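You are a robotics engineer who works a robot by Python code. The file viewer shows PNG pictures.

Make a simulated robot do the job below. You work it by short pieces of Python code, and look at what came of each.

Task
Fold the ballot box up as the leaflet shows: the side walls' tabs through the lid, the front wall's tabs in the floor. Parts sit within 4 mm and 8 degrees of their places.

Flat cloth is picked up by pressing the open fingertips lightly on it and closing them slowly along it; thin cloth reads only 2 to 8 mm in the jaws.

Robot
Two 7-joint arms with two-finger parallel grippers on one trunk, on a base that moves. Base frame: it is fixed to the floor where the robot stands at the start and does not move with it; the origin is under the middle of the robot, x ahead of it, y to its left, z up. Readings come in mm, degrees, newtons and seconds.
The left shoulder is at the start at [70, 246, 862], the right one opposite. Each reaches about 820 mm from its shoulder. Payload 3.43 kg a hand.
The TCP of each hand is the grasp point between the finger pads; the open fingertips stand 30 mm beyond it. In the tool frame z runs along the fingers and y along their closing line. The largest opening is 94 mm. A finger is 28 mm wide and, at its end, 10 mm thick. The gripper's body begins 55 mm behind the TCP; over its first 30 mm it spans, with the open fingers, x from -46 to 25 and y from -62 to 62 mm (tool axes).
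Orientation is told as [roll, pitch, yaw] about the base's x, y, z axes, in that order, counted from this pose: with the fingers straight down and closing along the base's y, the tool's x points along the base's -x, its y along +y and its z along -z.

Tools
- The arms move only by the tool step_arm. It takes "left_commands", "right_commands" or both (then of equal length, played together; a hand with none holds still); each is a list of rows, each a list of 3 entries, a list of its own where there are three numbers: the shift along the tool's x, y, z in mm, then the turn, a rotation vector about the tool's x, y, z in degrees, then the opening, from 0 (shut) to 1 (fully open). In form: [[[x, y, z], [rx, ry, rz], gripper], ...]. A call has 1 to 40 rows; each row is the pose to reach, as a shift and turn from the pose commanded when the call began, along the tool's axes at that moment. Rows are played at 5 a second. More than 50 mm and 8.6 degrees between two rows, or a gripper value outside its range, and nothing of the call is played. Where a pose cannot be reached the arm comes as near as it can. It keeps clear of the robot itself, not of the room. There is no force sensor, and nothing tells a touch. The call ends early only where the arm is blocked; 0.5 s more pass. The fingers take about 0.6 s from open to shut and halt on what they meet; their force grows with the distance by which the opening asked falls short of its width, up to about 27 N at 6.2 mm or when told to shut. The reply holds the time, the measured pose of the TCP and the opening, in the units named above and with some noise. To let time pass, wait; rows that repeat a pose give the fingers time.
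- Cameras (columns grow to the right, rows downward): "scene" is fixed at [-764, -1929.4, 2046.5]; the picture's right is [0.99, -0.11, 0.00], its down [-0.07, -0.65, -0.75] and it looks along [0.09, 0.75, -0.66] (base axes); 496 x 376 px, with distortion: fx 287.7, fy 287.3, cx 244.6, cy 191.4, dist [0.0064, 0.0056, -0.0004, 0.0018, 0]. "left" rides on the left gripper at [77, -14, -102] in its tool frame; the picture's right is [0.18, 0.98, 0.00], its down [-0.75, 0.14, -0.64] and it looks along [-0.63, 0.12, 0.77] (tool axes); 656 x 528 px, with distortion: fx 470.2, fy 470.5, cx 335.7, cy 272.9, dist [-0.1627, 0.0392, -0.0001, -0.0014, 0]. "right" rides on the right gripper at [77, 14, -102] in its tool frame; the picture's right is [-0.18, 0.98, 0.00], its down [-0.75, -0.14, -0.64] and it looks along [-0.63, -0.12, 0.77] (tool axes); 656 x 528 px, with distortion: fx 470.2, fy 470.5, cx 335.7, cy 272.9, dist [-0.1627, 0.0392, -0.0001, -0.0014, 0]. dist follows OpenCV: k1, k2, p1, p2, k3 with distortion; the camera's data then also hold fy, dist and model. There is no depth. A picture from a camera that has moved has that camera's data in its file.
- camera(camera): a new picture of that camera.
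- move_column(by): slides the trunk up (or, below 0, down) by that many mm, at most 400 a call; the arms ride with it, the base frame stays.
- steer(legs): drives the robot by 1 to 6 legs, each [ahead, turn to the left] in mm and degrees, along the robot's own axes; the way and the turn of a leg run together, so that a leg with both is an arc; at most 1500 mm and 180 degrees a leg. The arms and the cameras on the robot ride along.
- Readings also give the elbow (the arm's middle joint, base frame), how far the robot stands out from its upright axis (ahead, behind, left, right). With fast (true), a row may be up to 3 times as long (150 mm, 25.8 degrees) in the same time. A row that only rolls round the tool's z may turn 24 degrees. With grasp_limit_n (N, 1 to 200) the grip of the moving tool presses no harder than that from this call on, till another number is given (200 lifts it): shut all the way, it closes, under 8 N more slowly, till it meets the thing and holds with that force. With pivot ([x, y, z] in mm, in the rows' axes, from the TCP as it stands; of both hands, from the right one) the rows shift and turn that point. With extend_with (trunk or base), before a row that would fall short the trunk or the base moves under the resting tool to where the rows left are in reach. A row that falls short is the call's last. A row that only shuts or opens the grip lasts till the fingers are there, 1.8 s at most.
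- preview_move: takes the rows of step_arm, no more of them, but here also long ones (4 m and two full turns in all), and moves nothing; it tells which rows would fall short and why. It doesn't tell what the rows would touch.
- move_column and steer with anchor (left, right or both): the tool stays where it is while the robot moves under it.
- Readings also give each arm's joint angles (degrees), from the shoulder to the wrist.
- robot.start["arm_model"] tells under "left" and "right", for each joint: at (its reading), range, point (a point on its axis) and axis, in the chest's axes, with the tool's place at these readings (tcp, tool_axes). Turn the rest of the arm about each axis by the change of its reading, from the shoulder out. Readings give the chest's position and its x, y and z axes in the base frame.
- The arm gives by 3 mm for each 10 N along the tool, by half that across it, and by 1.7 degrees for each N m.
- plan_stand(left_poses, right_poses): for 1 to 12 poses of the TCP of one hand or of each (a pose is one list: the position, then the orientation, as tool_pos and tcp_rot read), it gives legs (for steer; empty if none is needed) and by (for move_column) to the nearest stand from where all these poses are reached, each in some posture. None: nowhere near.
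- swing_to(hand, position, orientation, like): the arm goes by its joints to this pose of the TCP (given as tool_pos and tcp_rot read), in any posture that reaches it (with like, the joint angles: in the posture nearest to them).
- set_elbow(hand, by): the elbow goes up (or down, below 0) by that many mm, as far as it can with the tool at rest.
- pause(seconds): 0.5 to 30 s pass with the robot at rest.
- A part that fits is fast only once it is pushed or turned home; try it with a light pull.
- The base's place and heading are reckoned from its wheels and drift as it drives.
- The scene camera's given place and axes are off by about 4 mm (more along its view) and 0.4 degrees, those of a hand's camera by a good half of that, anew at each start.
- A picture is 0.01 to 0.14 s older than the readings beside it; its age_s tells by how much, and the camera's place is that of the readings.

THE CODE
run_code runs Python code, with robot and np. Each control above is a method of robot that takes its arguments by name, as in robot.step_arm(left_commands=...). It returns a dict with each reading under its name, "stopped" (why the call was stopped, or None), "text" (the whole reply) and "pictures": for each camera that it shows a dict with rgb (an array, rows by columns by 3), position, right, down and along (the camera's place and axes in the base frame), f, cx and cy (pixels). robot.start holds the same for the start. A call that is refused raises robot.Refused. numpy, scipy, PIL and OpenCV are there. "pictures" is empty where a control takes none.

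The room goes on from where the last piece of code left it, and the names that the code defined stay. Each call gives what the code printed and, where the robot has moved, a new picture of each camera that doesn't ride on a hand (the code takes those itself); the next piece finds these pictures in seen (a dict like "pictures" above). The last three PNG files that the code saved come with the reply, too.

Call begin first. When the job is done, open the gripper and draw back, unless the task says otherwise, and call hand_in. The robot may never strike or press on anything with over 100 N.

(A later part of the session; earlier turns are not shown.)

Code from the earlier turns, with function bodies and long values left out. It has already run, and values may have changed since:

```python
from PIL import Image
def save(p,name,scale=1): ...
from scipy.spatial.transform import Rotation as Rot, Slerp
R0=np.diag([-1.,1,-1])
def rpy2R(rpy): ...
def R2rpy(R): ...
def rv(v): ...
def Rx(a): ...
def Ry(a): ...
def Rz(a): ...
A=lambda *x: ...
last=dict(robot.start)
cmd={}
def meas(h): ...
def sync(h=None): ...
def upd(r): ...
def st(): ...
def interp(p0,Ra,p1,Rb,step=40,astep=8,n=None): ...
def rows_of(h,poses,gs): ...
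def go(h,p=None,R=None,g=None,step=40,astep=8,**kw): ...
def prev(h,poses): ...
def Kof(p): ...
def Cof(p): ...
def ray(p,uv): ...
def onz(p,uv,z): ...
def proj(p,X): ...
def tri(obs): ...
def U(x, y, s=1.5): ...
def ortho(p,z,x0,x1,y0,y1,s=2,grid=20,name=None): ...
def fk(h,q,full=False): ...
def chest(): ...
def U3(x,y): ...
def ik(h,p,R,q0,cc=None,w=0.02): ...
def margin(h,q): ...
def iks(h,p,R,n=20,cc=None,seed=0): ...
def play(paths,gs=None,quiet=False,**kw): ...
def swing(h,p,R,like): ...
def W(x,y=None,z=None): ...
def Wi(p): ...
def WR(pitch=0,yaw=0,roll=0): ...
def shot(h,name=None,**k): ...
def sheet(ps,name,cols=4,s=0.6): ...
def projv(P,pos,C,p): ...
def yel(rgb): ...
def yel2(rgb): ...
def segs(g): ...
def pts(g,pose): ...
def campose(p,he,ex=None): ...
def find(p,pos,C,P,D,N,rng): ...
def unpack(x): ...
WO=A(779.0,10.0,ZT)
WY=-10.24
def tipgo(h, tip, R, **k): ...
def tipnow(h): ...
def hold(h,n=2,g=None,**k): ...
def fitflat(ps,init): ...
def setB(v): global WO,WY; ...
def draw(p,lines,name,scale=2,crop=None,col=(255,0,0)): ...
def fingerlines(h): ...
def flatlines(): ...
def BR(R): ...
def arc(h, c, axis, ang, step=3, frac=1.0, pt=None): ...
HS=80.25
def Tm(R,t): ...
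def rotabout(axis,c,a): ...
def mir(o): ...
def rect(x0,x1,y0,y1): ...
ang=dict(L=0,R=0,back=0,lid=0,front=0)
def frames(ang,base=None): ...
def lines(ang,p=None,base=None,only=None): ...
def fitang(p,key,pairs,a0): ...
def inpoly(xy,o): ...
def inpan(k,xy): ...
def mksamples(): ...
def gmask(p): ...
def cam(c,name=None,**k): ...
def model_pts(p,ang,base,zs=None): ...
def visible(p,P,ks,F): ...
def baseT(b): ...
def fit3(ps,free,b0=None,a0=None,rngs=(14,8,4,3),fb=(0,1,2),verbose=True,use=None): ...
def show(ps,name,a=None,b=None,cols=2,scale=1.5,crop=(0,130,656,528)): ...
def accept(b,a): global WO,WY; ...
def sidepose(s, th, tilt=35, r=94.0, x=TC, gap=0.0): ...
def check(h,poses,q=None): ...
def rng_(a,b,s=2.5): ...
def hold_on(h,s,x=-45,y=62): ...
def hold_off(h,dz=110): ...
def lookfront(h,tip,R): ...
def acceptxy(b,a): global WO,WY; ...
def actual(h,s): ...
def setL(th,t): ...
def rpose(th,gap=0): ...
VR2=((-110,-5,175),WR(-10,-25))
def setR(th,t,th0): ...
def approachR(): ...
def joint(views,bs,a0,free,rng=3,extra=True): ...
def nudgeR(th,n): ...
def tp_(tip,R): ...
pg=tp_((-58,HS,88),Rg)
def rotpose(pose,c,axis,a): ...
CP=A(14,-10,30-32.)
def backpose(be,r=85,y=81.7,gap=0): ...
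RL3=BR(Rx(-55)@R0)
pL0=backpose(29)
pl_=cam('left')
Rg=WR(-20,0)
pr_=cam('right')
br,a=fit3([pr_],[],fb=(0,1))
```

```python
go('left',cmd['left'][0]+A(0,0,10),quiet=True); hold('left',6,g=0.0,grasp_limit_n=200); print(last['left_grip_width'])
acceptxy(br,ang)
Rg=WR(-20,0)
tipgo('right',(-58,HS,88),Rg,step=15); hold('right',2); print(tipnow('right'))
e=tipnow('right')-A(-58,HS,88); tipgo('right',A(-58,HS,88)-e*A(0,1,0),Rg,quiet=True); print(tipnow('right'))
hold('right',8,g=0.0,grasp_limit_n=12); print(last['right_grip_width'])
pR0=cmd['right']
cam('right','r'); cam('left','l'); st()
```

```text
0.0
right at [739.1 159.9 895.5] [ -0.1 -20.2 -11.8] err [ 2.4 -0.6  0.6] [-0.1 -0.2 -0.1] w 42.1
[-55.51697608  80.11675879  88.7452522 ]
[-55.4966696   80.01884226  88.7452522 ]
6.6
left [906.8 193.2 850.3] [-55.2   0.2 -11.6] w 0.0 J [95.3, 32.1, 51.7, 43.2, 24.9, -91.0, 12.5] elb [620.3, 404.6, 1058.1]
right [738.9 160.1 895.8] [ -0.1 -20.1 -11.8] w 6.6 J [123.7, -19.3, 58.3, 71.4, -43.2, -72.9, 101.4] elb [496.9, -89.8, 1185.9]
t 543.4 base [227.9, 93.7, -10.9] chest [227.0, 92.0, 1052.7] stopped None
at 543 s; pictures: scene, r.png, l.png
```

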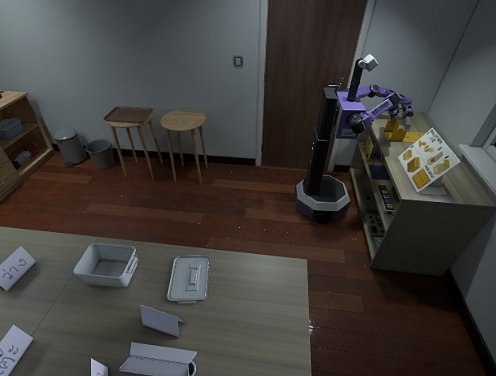

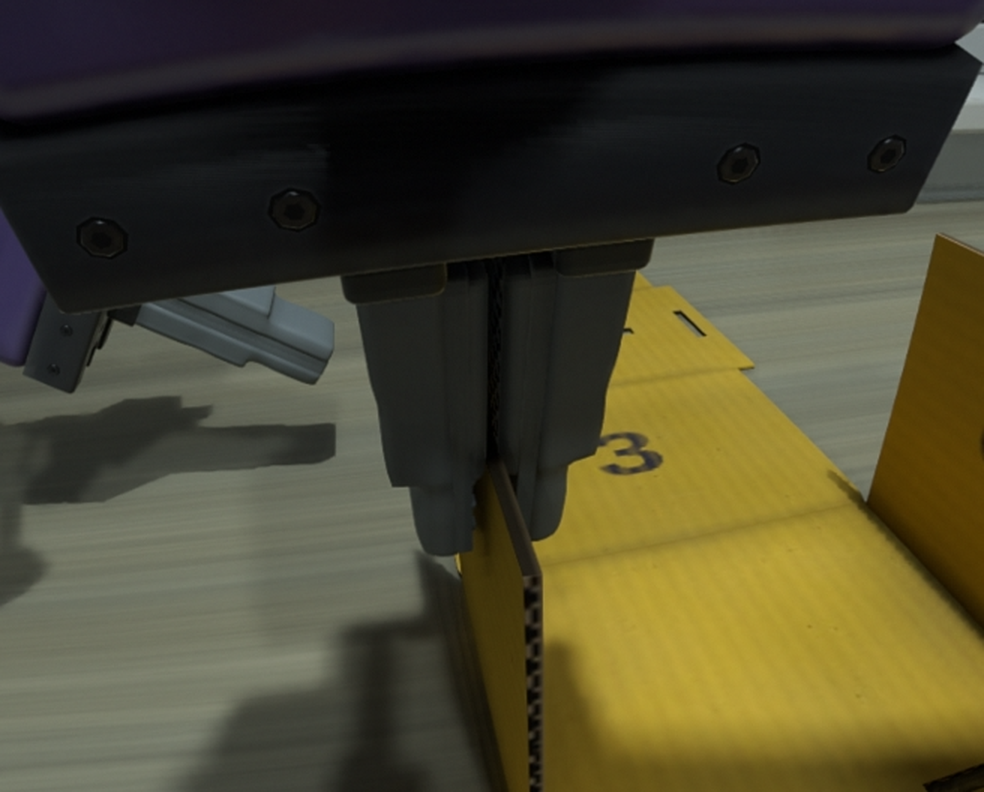

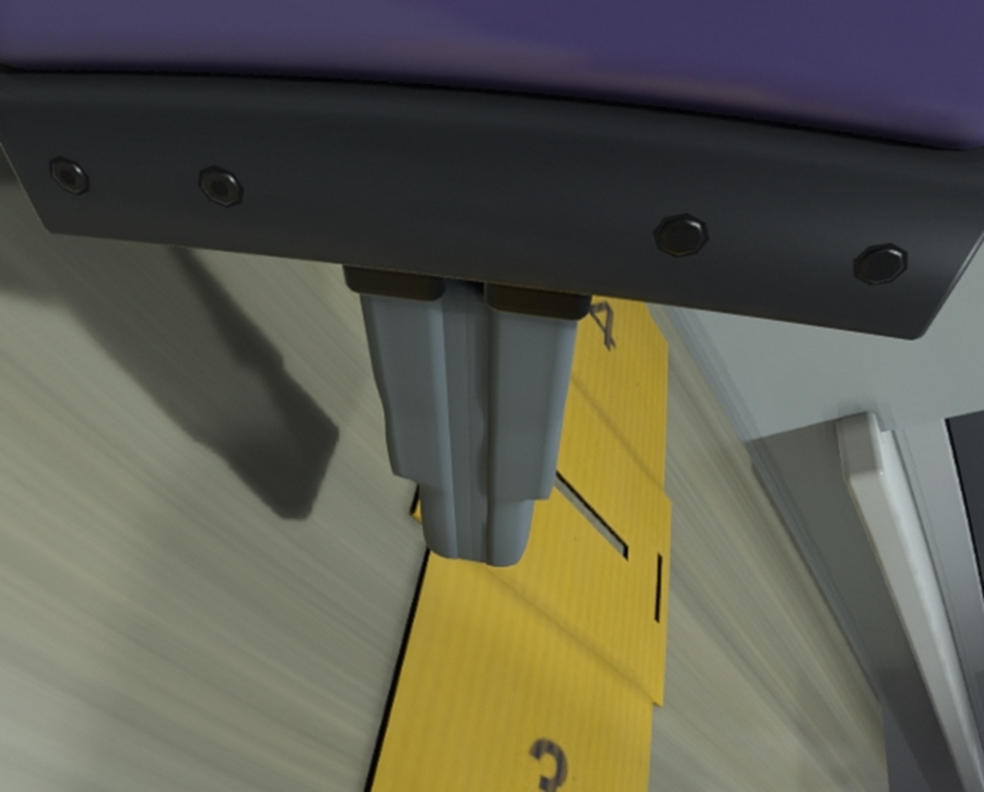

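```python
hold('right',5); print(last['right_grip_width'])
hold('right',5); print(last['right_grip_width'])
if last['right_grip_width']<4:
    def rollpose(a):
        p,R=rotpose(pR0,(0,-81.5,0),(1,0,0),a); return (p+A(0,0,11*np.sin(np.radians(a))*0.6),R)
    play({'right':[rollpose(a) for a in rng_(0,16,1.5)]})
cam('right','r'); cam('left','l'); st()
```

```text
6.6
6.6
left [906.8 193.2 850.3] [-55.2   0.2 -11.6] w 0.0 J [95.3, 32.1, 51.7, 43.2, 24.9, -91.0, 12.5] elb [620.3, 404.6, 1058.1]
right [738.9 160.1 895.8] [ -0.1 -20.1 -11.8] w 6.6 J [123.7, -19.3, 58.3, 71.4, -43.2, -72.9, 101.3] elb [496.9, -89.8, 1185.9]
t 545.6 base [227.9, 93.7, -10.9] chest [227.0, 92.0, 1052.7] stopped None
at 546 s; pictures: scene, r.png, l.png
```

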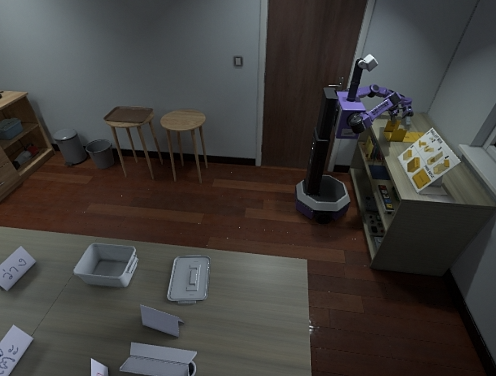

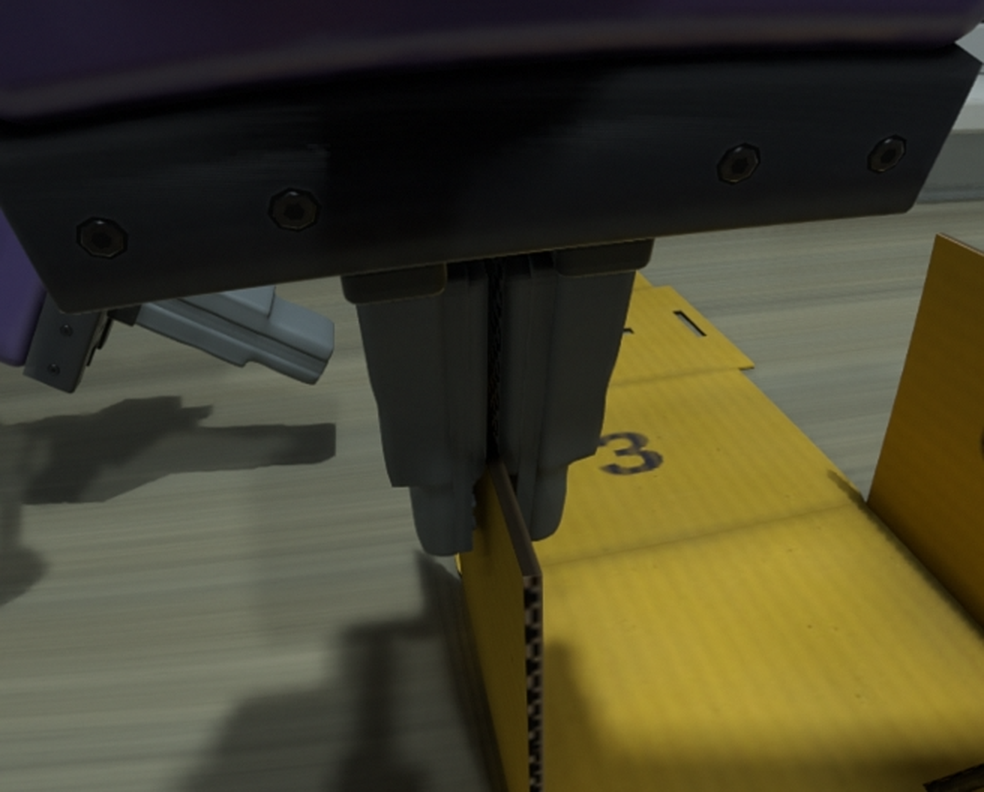

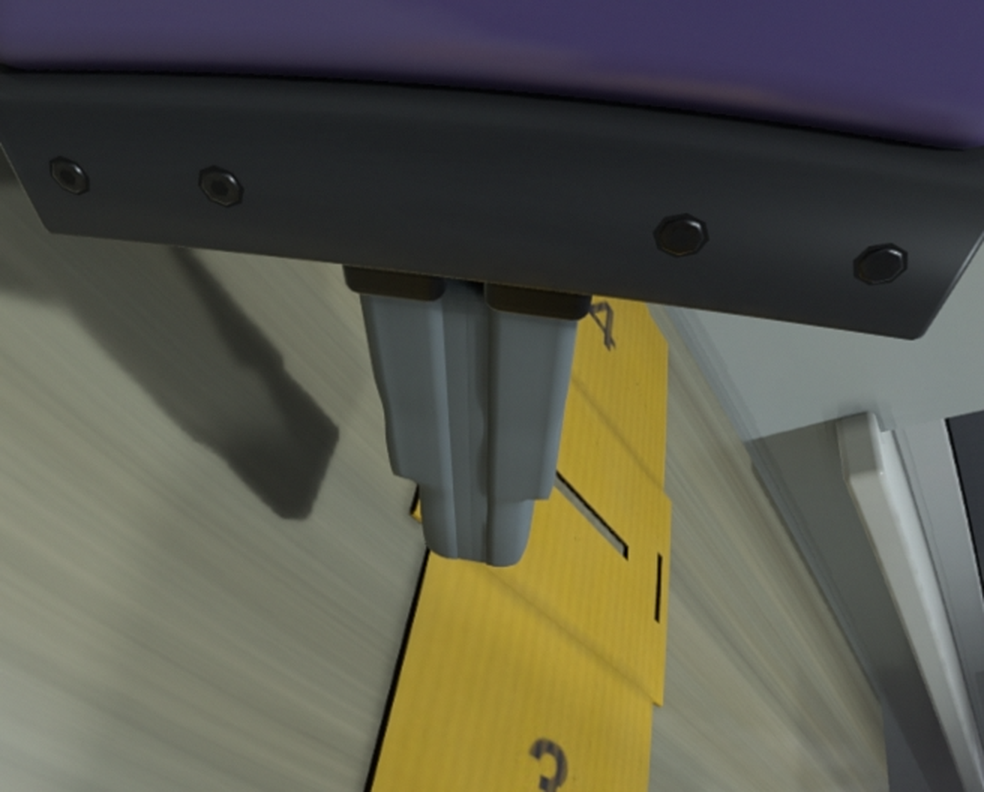

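```python
def rollpose(a):
    p,R=rotpose(pR0,(0,-81.5,0),(1,0,0),a); return (p+A(0,0,11*np.sin(np.radians(a))*0.6),R)
play({'right':[rollpose(a) for a in rng_(0,8,1)]})
sheet([cam('right'),cam('left')],'a',2,1.5)
```

```text
right at [734.1 143.6 917.2] [  8.4 -20.  -14.5] err [ 1.   0.3 -0. ] [-0.1 -0.2  0.1] w 6.6
at 548 s; pictures: scene, a.png
```

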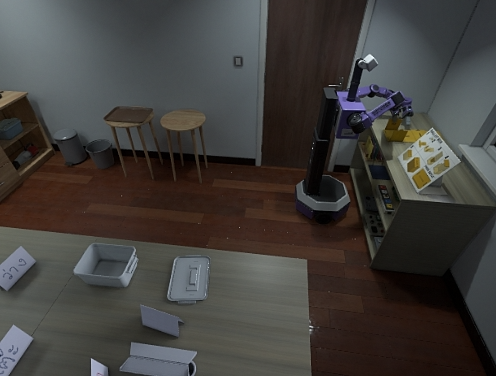

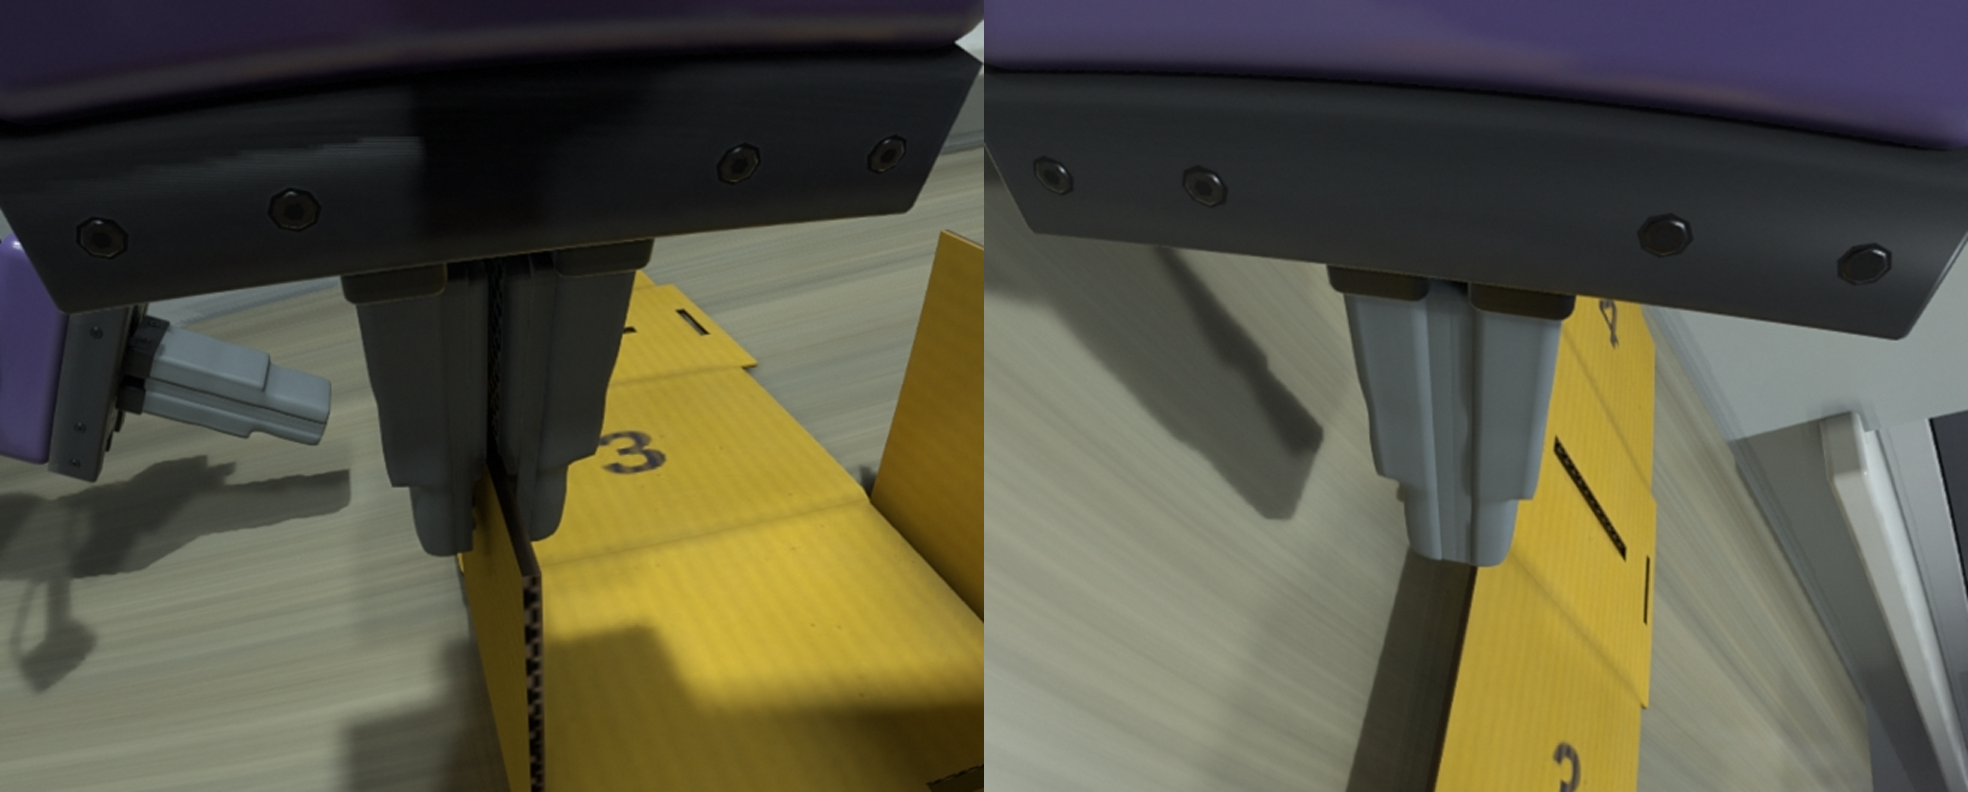

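```python
play({'right':[rollpose(a) for a in rng_(8,19,1)]})
pL0=backpose(30,r=88)
go('left',pL0[0]+Rz(WY)@A(0,45,0),pL0[1],step=10)
p1=cam('right')
go('left',*pL0,step=6)
sheet([p1,cam('right'),cam('left')],'a',2,1.2)
```

```text
right at [728.3 114.1 944.8] [ 20.  -19.  -18.5] err [ 1.1 -0.9  1.4] [-0.2 -0.1 -0.1] w 6.6
left at [902.8 177.9 813. ] [-55.2   0.2 -11.6] err [ 0.1  0.2 -0.8] [-0.2  0.2  0.1] w 0.0
left at [894.4 134.6 812.4] [-55.2   0.3 -11.6] err [ 0.8  0.9 -1.4] [-0.1  0.3  0.1] w 0.0
at 554 s; pictures: scene, a.png
```

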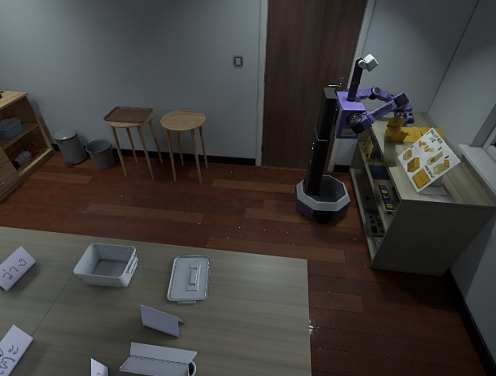

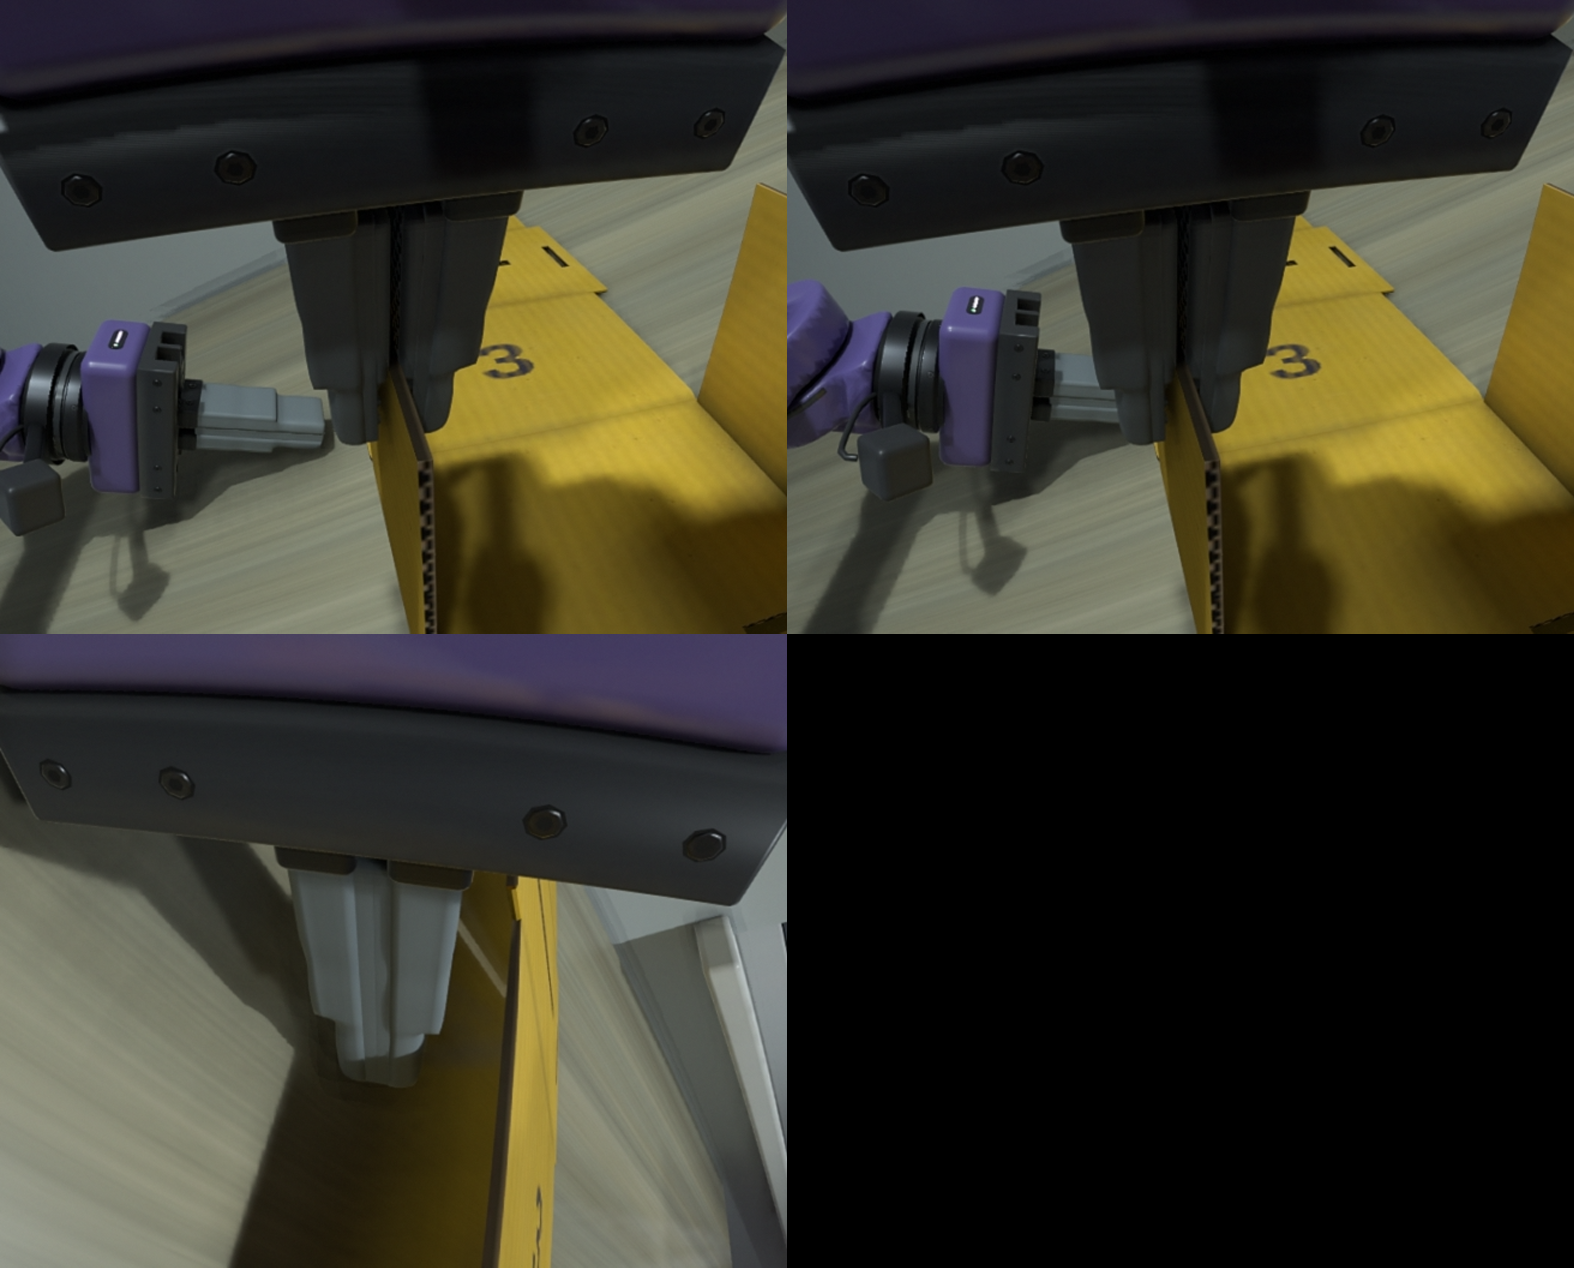

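```python
CP=A(14,-10,30-23.)
go('left',*backpose(28,r=86),step=4)
play({'right':[rollpose(a) for a in rng_(19,0,1)]})
p1=cam('right'); p2=cam('left')
a={**ang,'back':28}
show([p1,p2],'a',a)
```

```text
left at [894.2 140.7 814.3] [-55.2   0.2 -11.6] err [-0.6 -0.3 -1. ] [-0.2  0.2  0.1] w 0.0
right at [736.9 160.8 897.6] [  0.2 -20.8 -12.2] err [0.2 0.1 2.7] [ 0.  -0.8 -0.4] w 6.6
at 559 s; pictures: scene, a.png
```

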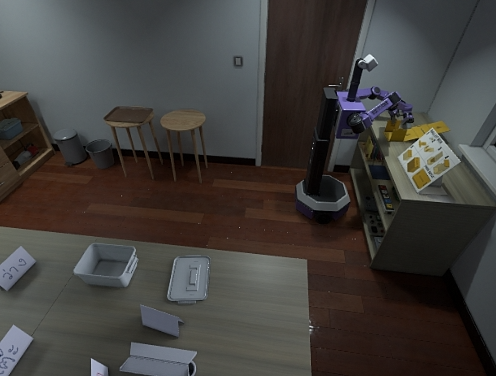

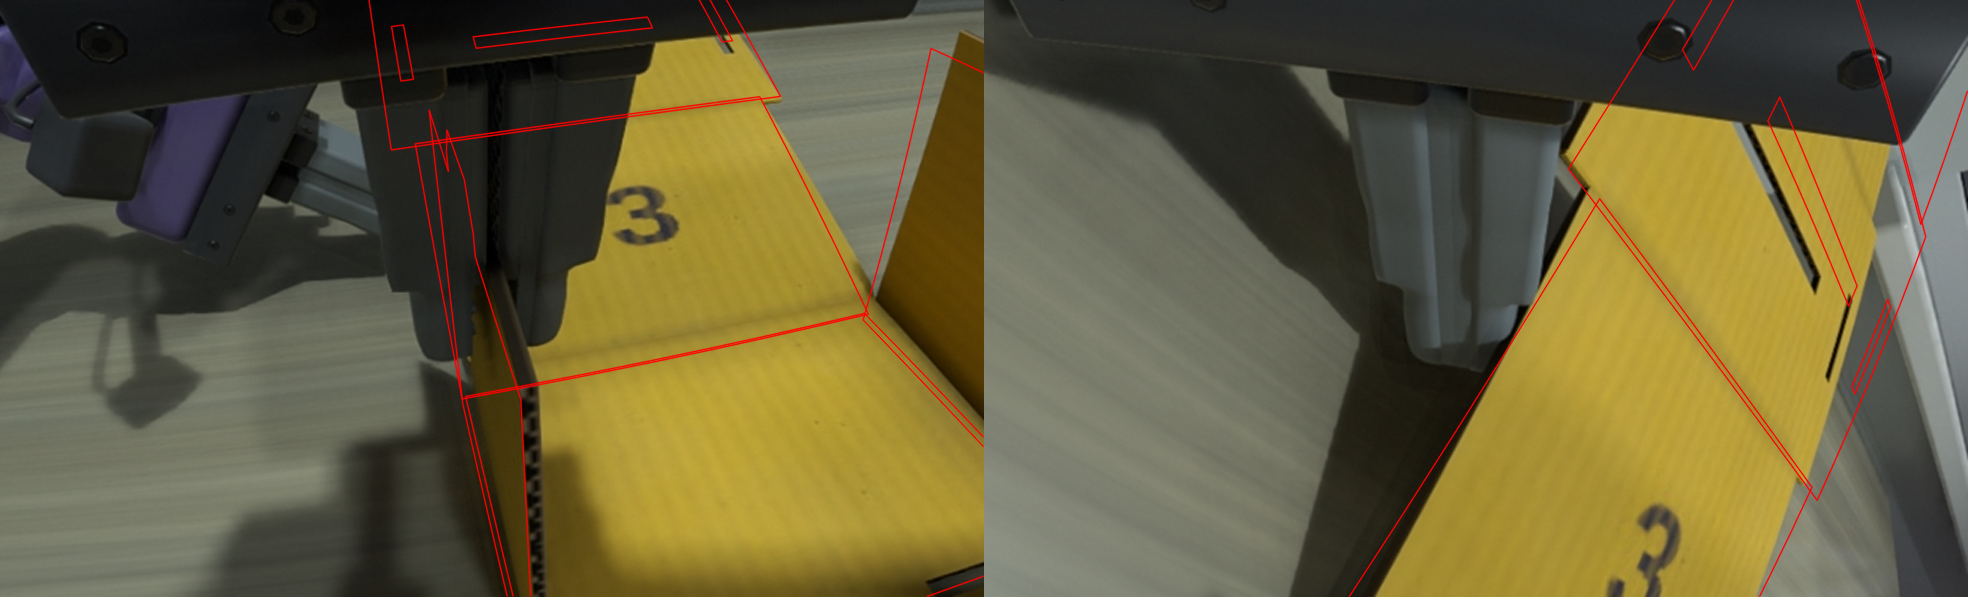

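```python
st()
for h in ('left','right'):
    p,R=meas(h); print(h,np.round(Rz(-WY)@(p-cmd[h][0]),1),np.round(Rz(-WY)@np.degrees(Rot.from_matrix(R@cmd[h][1].T).as_rotvec()),2))
b0=A(WO[0],WO[1],WY,WO[2]+5,0,-2.5)
b,a=fit3([p1,p2],['back','lid'],b0=b0,a0={**ang,'back':23,'lid':-8},fb=(0,1,2,3,4,5),rngs=(24,16,10,6,4,3))
print(Wi(b[[0,1,3]]))
show([p1,p2],'a',a,b)
sc=cam('scene'); Image.fromarray(sc['rgb'][80:200,340:470]).resize((1040,960),Image.LANCZOS).save('s.png')
```

```text
left [894.3 141.2 814.3] [-55.1   0.1 -11.7] w 0.0 J [92.8, 27.8, 50.9, 45.7, 23.6, -81.8, 8.2] elb [629.4, 382.9, 1044.5]
right [736.9 160.8 897.6] [  0.2 -20.8 -12.2] w 6.6 J [125.0, -19.6, 57.6, 72.0, -42.9, -71.8, 101.7] elb [496.4, -84.6, 1189.2]
t 558.6 base [227.9, 93.7, -10.9] chest [227.1, 92.3, 1052.3] stopped None
left [-0.5  0.1 -1. ] [-0.1   0.1   0.02]
right [0.2 0.2 2.7] [ 0.18 -0.8  -0.41]
base [789.23  63.47 -12.82 785.21  -0.    -4.06] {'back': 17.19, 'lid': -0.4} {'R': (26, 0.14), 'back': (48, 0.13), 'lid': (103, 0.17), 'front': (8, 0.23)}
[ 2.91413107 -4.13562391  6.50762072]
at 559 s; pictures: a.png, s.png
```

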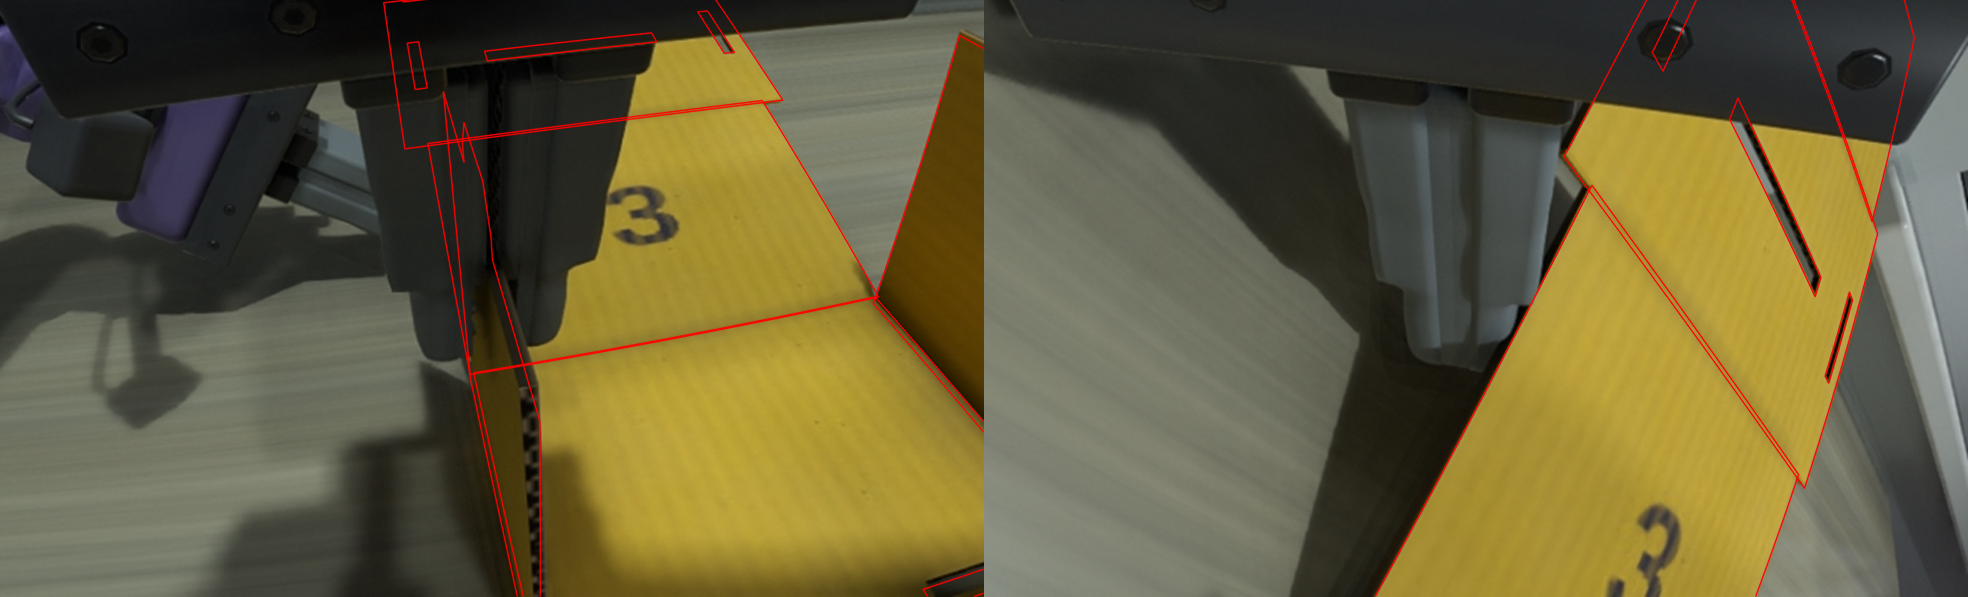

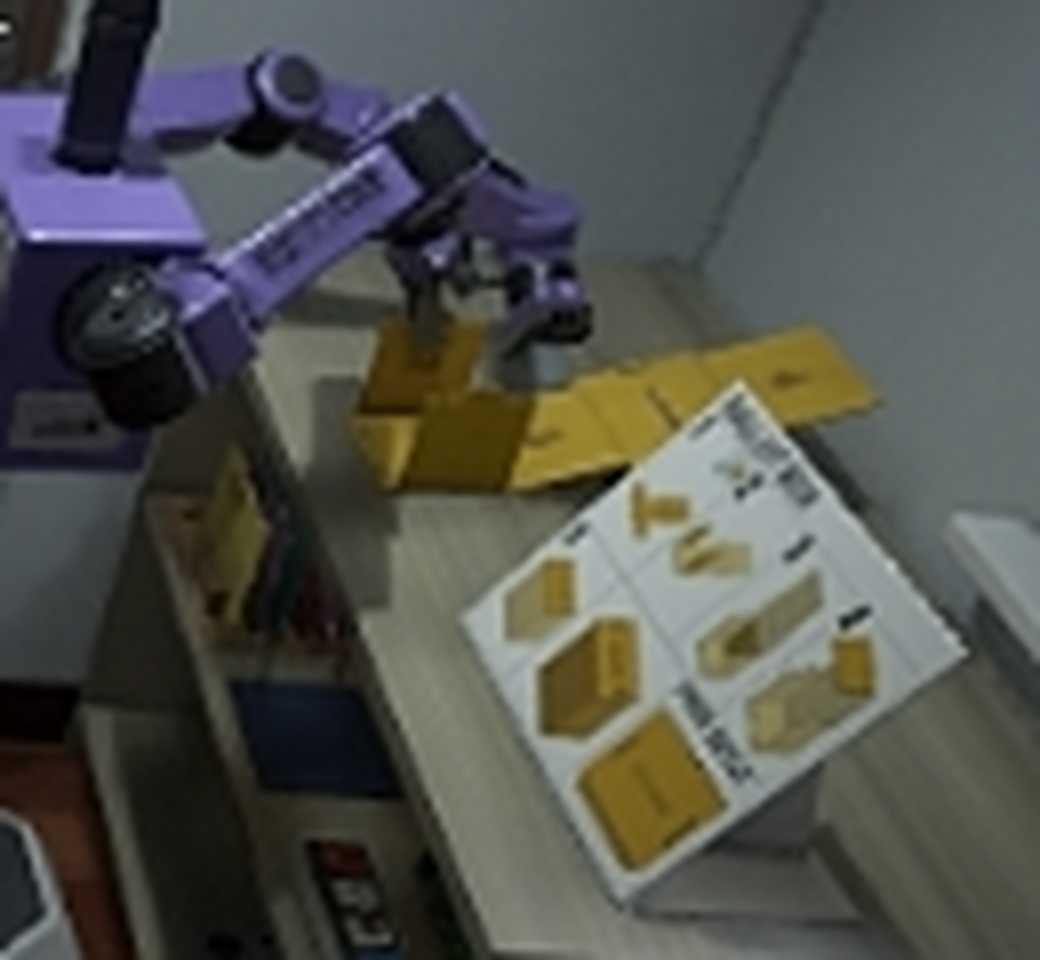

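```python
hold('right',3,g=0.0,grasp_limit_n=200); print(last['right_grip_width'])
p,R=cmd['right']
go('right',p+A(0,0,-2.5),Rz(WY)@Ry(2.0)@Rz(-WY)@R,step=1,astep=0.7)
def errs():
    for h in ('left','right'):
        p,R=meas(h); print(h,'err',np.round(Rz(-WY)@(p-cmd[h][0]),1),np.round(Rz(-WY)@np.degrees(Rot.from_matrix(R@cmd[h][1].T).as_rotvec()),2),last[h+'_grip_width'])
errs()
p1=cam('right'); p2=cam('left')
b,a=fit3([p1,p2],['back','lid'],b0=b,a0=a,fb=(0,1,2,3,4,5),rngs=(20,16,10,6,4,3)); print(Wi(b[[0,1,3]]))
show([p1,p2],'a',a,b)
```

```text
6.6
right at [738.2 160.3 897.5] [  0.4 -19.2 -12.4] err [ 1.5 -0.4  5.1] [ 0.1 -1.3 -0.6] w 6.8
left err [-0.9 -0.  -1.2] [-0.1   0.1  -0.08] 0.0
right err [ 1.5 -0.1  5.1] [ 0.37 -1.2  -0.56] 6.8
base [ 7.8942e+02  6.2820e+01 -1.3030e+01  7.8435e+02 -1.0000e-01 -4.6400e+00] {'back': 17.14, 'lid': -0.33} {'floor': (6, 1.62), 'R': (24, 0.7), 'back': (48, 0.11), 'lid': (98, 0.2), 'front': (8, 0.15)}
[ 3.22213801 -4.72941014  5.65352981]
at 560 s; pictures: scene, a.png
```

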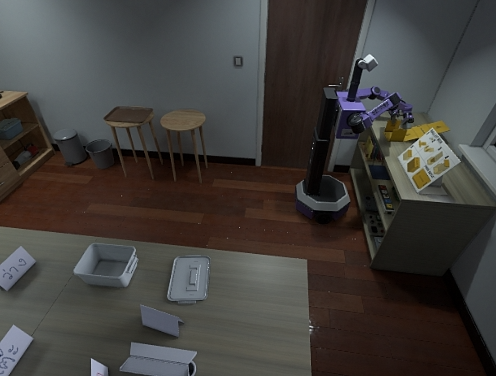

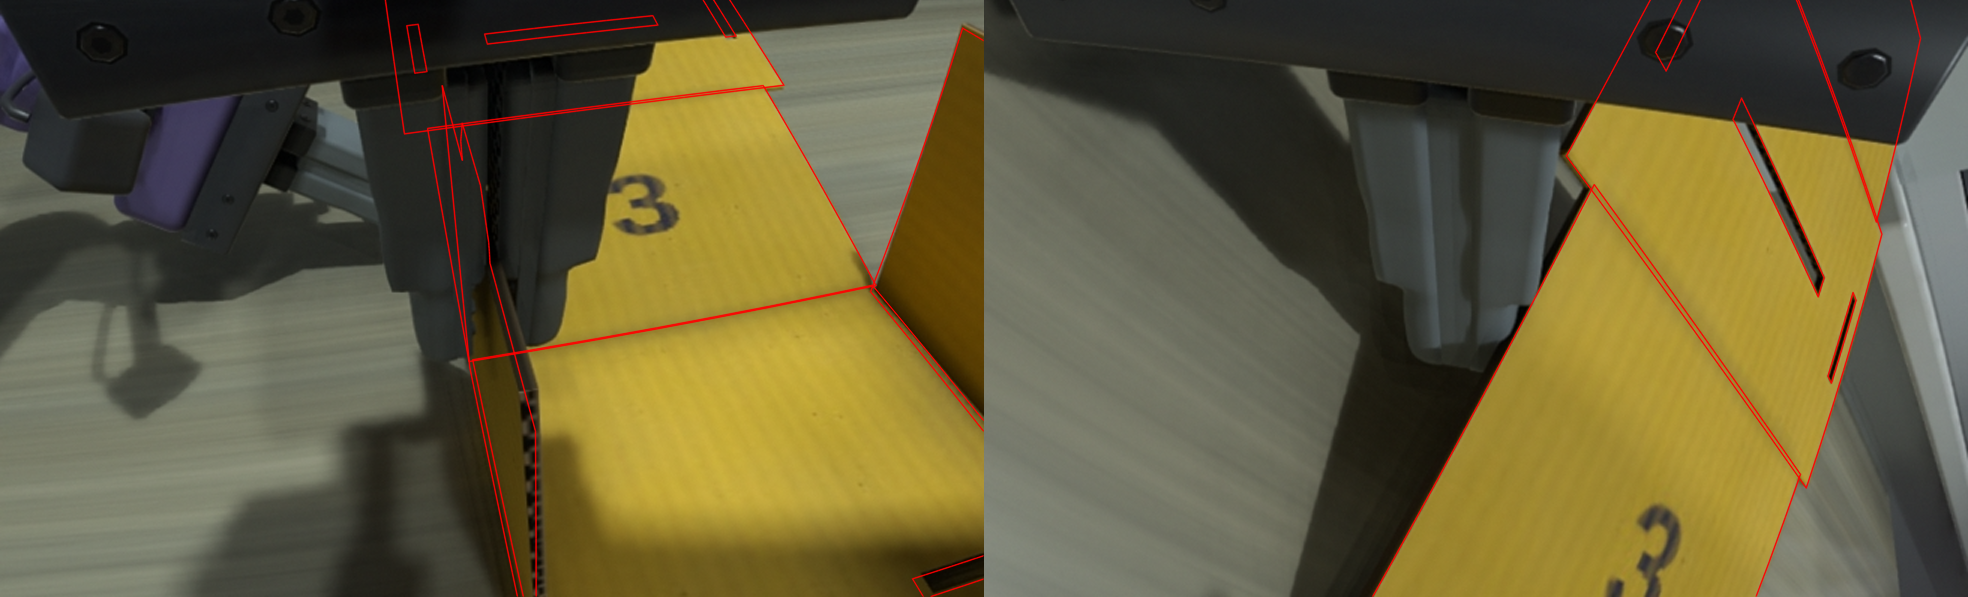

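```python
go('right',cmd['right'][0]+A(0,0,1.0),quiet=True)
def backpose2(be,b,r=83,gap=0):
    t=np.radians(be); c=A(r*np.cos(t)+(1.2+gap)*np.sin(t),81.7,1.5+r*np.sin(t)-(1.2+gap)*np.cos(t))
    R=Rz(b[2])@Ry(-float(np.interp(be,[35,90],[0,30])))@Rx(-55)@R0; return A(b[0],b[1],b[3])+Rz(b[2])@c-R@CP,R
p,R=cmd['left']; c=Rz(-b[2])@(p+R@CP-b[[0,1,3]]); print(c,np.degrees(np.arctan2(c[2]-1.5,c[0])),np.hypot(c[0],c[2]-1.5))
def pathto(h,f,a0,a1,s=2):
    # follow f from a0 to a1, fading out the start offset
    p0,Ra=cmd[h]; q0,Q0=f(a0); d=p0-q0; w=Rot.from_matrix(Ra@Q0.T).as_rotvec(); out=[]
    for a in rng_(a0,a1,s):
        k=1-(a-a0)/(a1-a0); q,Q=f(a); out.append((q+k*d,Rot.from_rotvec(w*k).as_matrix()@Q))
    return out
bb=b.copy()
play({'left':pathto('left',lambda t:backpose2(t,bb),25,48)}); hold('left',5); errs()
p1=cam('right'); p2=cam('left')
b,a=fit3([p1,p2],['back'],b0=b,a0={**a,'back':41,'lid':0},fb=(0,1,2,3,4,5),rngs=(24,16,10,6,4,3)); print(Wi(b[[0,1,3]]))
show([p1,p2],'a',a,b)
```

```text
right at [738.2 160.3 897.5] [  0.2 -19.1 -12.3] err [ 1.5 -0.4  4.1] [-0.  -1.1 -0.5] w 6.6
[71.2738001  88.08673607 35.16148748] 25.280624314532925 78.82290478710726
left at [879.5 138.5 843.9] [-54.8  -7.2 -13.2] err [ 0.1  0.9 -0.4] [ 0.2 -0.2 -0.1] w 0.0
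left err [-0.3  1.1 -0.1] [ 0.2  -0.11 -0.15] 0.0
right err [ 1.2 -0.5  3.6] [ 0.28 -1.   -0.79] 6.9
base [ 7.8734e+02  5.7350e+01 -1.5270e+01  7.8573e+02  2.0000e-02 -5.8600e+00] {'back': 37.05} {'floor': (6, 0.54), 'R': (20, 0.99), 'back': (49, 0.2), 'lid': (89, 0.15)}
[  2.29754072 -10.51437875   7.0255382 ]
at 565 s; pictures: scene, a.png
```

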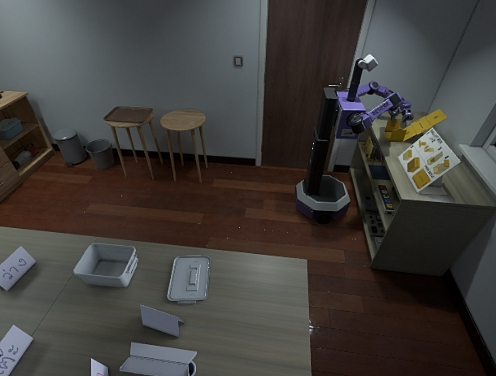

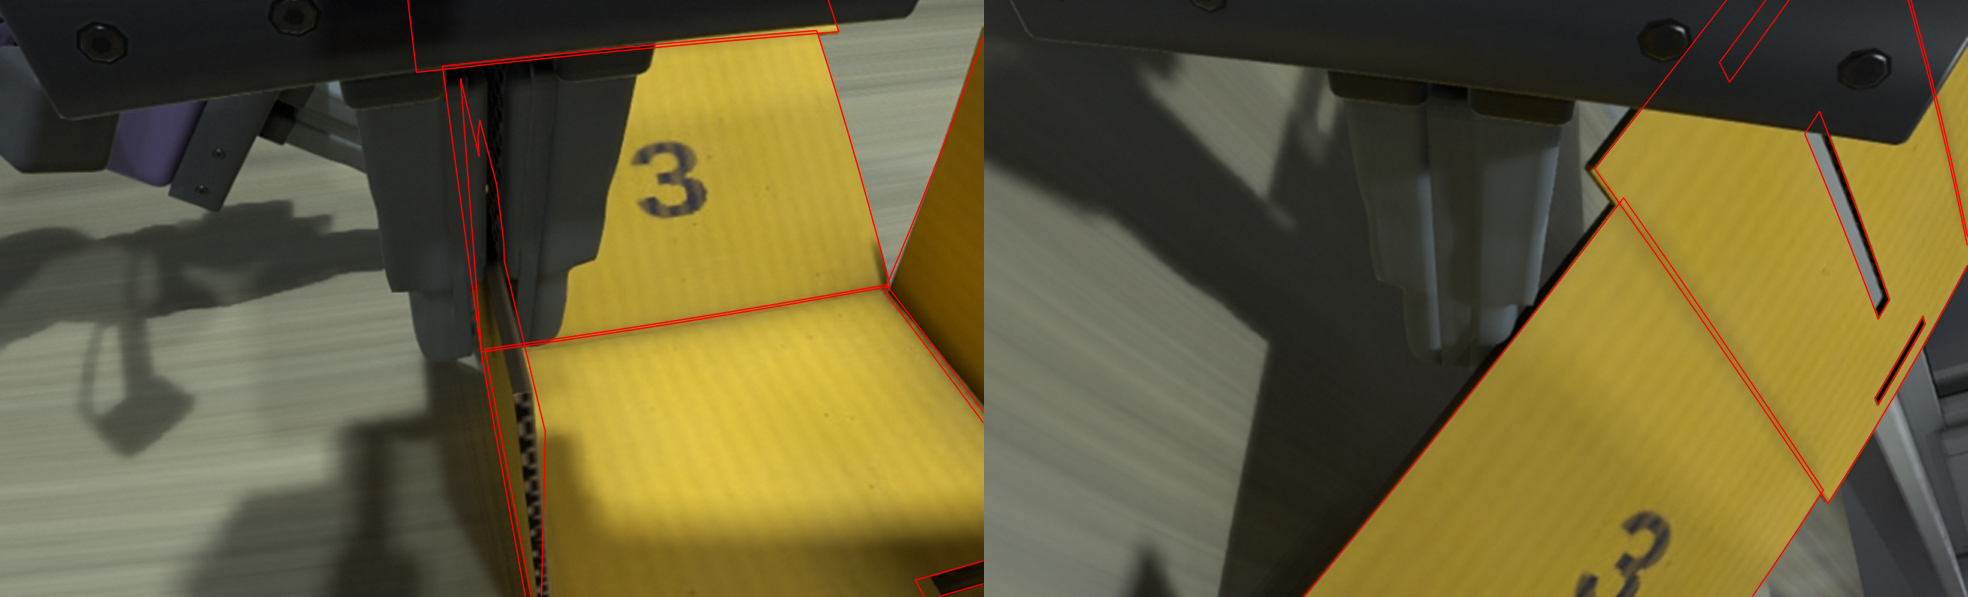

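```python
def arcto(h,f,a0,a1,s=2):
    p0,Ra=cmd[h]; q0,Q0=f(a0); c0=p0+Ra@CP; d=c0-(q0+Q0@CP); out=[]
    for a in rng_(a0,a1,s):
        q,Q=f(a); R=Q@Q0.T@Ra; out.append((q+Q@CP+d-R@CP,R))
    return out
bb=b.copy(); bb[2]=-13.5
p,R=cmd['left']; c=Rz(-b[2])@(p+R@CP-b[[0,1,3]]); t0=np.degrees(np.arctan2(c[2]-1.5,c[0])); r0=np.hypot(c[0],c[2]-1.5); print(c,t0,r0)
play({'left':arcto('left',lambda t:backpose2(t,bb,r0),t0,72,1.5)}); hold('left',5); errs()
p1=cam('right'); p2=cam('left')
b,a=fit3([p1,p2],['back'],b0=b,a0={**a,'back':63,'lid':0},fb=(0,1,2,3,4,5),rngs=(24,16,10,6,4,3)); print(Wi(b[[0,1,3]]))
show([p1,p2],'a',a,b)
```

```text
[53.76097892 89.67218656 61.0060554 ] 47.90364086400702 80.19484698996273
left at [853.2 144.  863.3] [-55.1 -19.9 -13.1] err [ 1.5 -0.3 -1.5] [ 0.1  0.3 -0.1] w 0.0
left err [ 1.5 -0.5 -1.6] [ 0.31  0.43 -0.09] 0.0
right err [ 0.3 -0.9  3.8] [ 0.09 -0.3  -0.75] 6.9
base [ 7.8426e+02  5.8120e+01 -1.4700e+01  7.8535e+02  9.0000e-02 -4.6300e+00] {'back': 61.59} {'floor': (5, 0.15), 'L': (1, 4.71), 'R': (19, 0.75), 'back': (42, 0.19), 'lid': (78, 0.18)}
[ -0.87481417 -10.3791464    6.64691049]
at 569 s; pictures: scene, a.png
```

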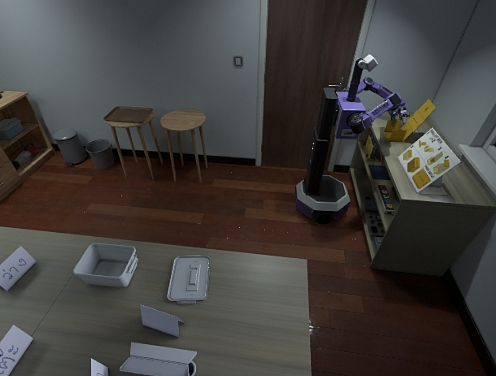

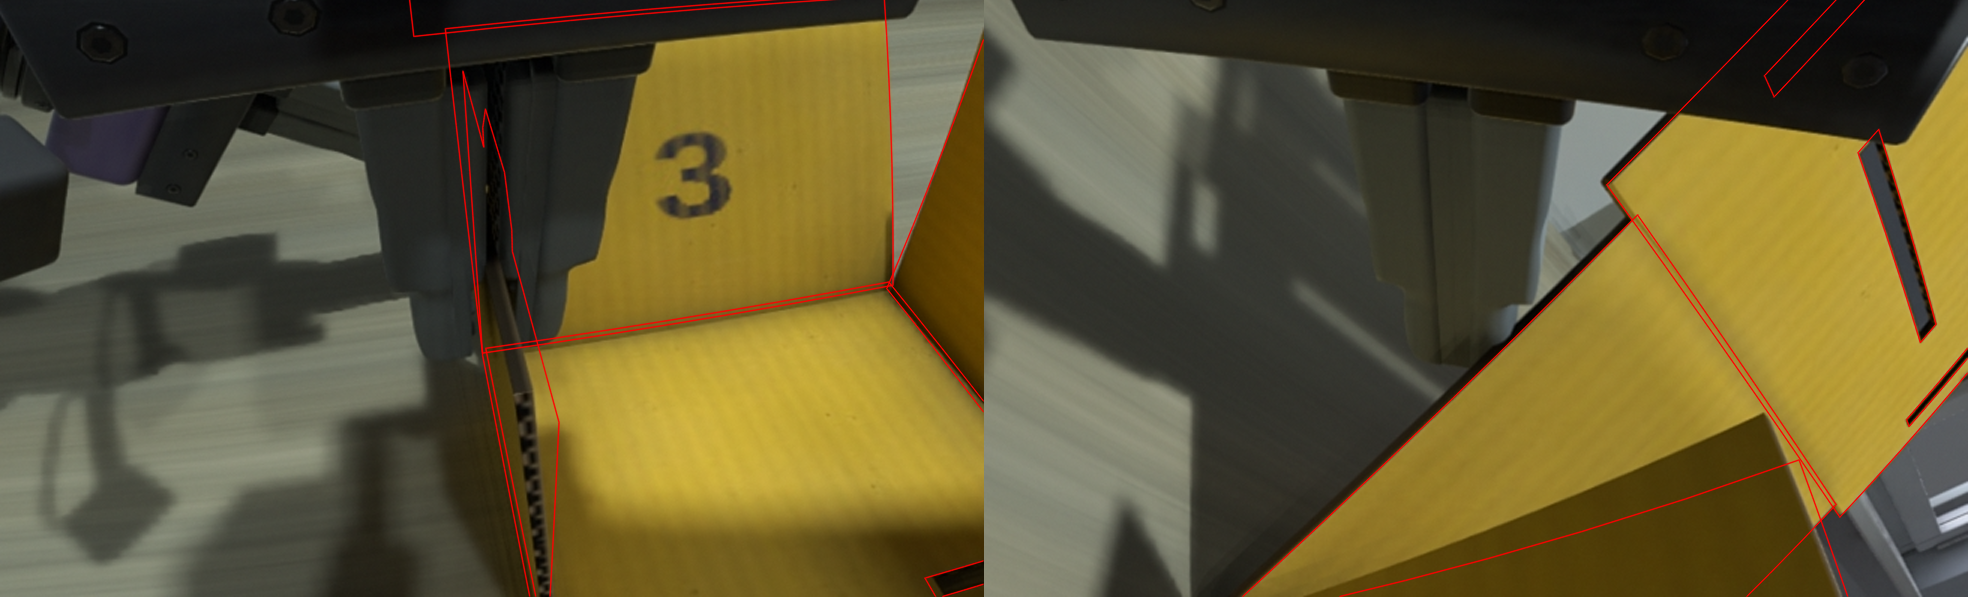

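```python
b,a=fit3([p1,p2],['back','L'],b0=b,a0={**a,'L':85},fb=(0,1,2,3,4,5),rngs=(24,16,10,6,4,3))
def inB(b,p): return (np.linalg.inv(baseT(b))@np.append(p,1))[:3]
p,R=meas('right'); print('grip in box frame',inB(b,p+R@A(0,0,10)))
show([p1,p2],'a',a,b)
```

```text
base [ 7.8425e+02  5.8090e+01 -1.4680e+01  7.8529e+02  6.0000e-02 -4.6000e+00] {'back': 61.64, 'L': 86.56} {'floor': (4, 0.27), 'L': (1, 0.0), 'R': (20, 0.84), 'back': (42, 0.22), 'lid': (81, 0.2)}
grip in box frame [-60.08121816  86.51593973 107.48406338]
at 569 s; pictures: a.png
```

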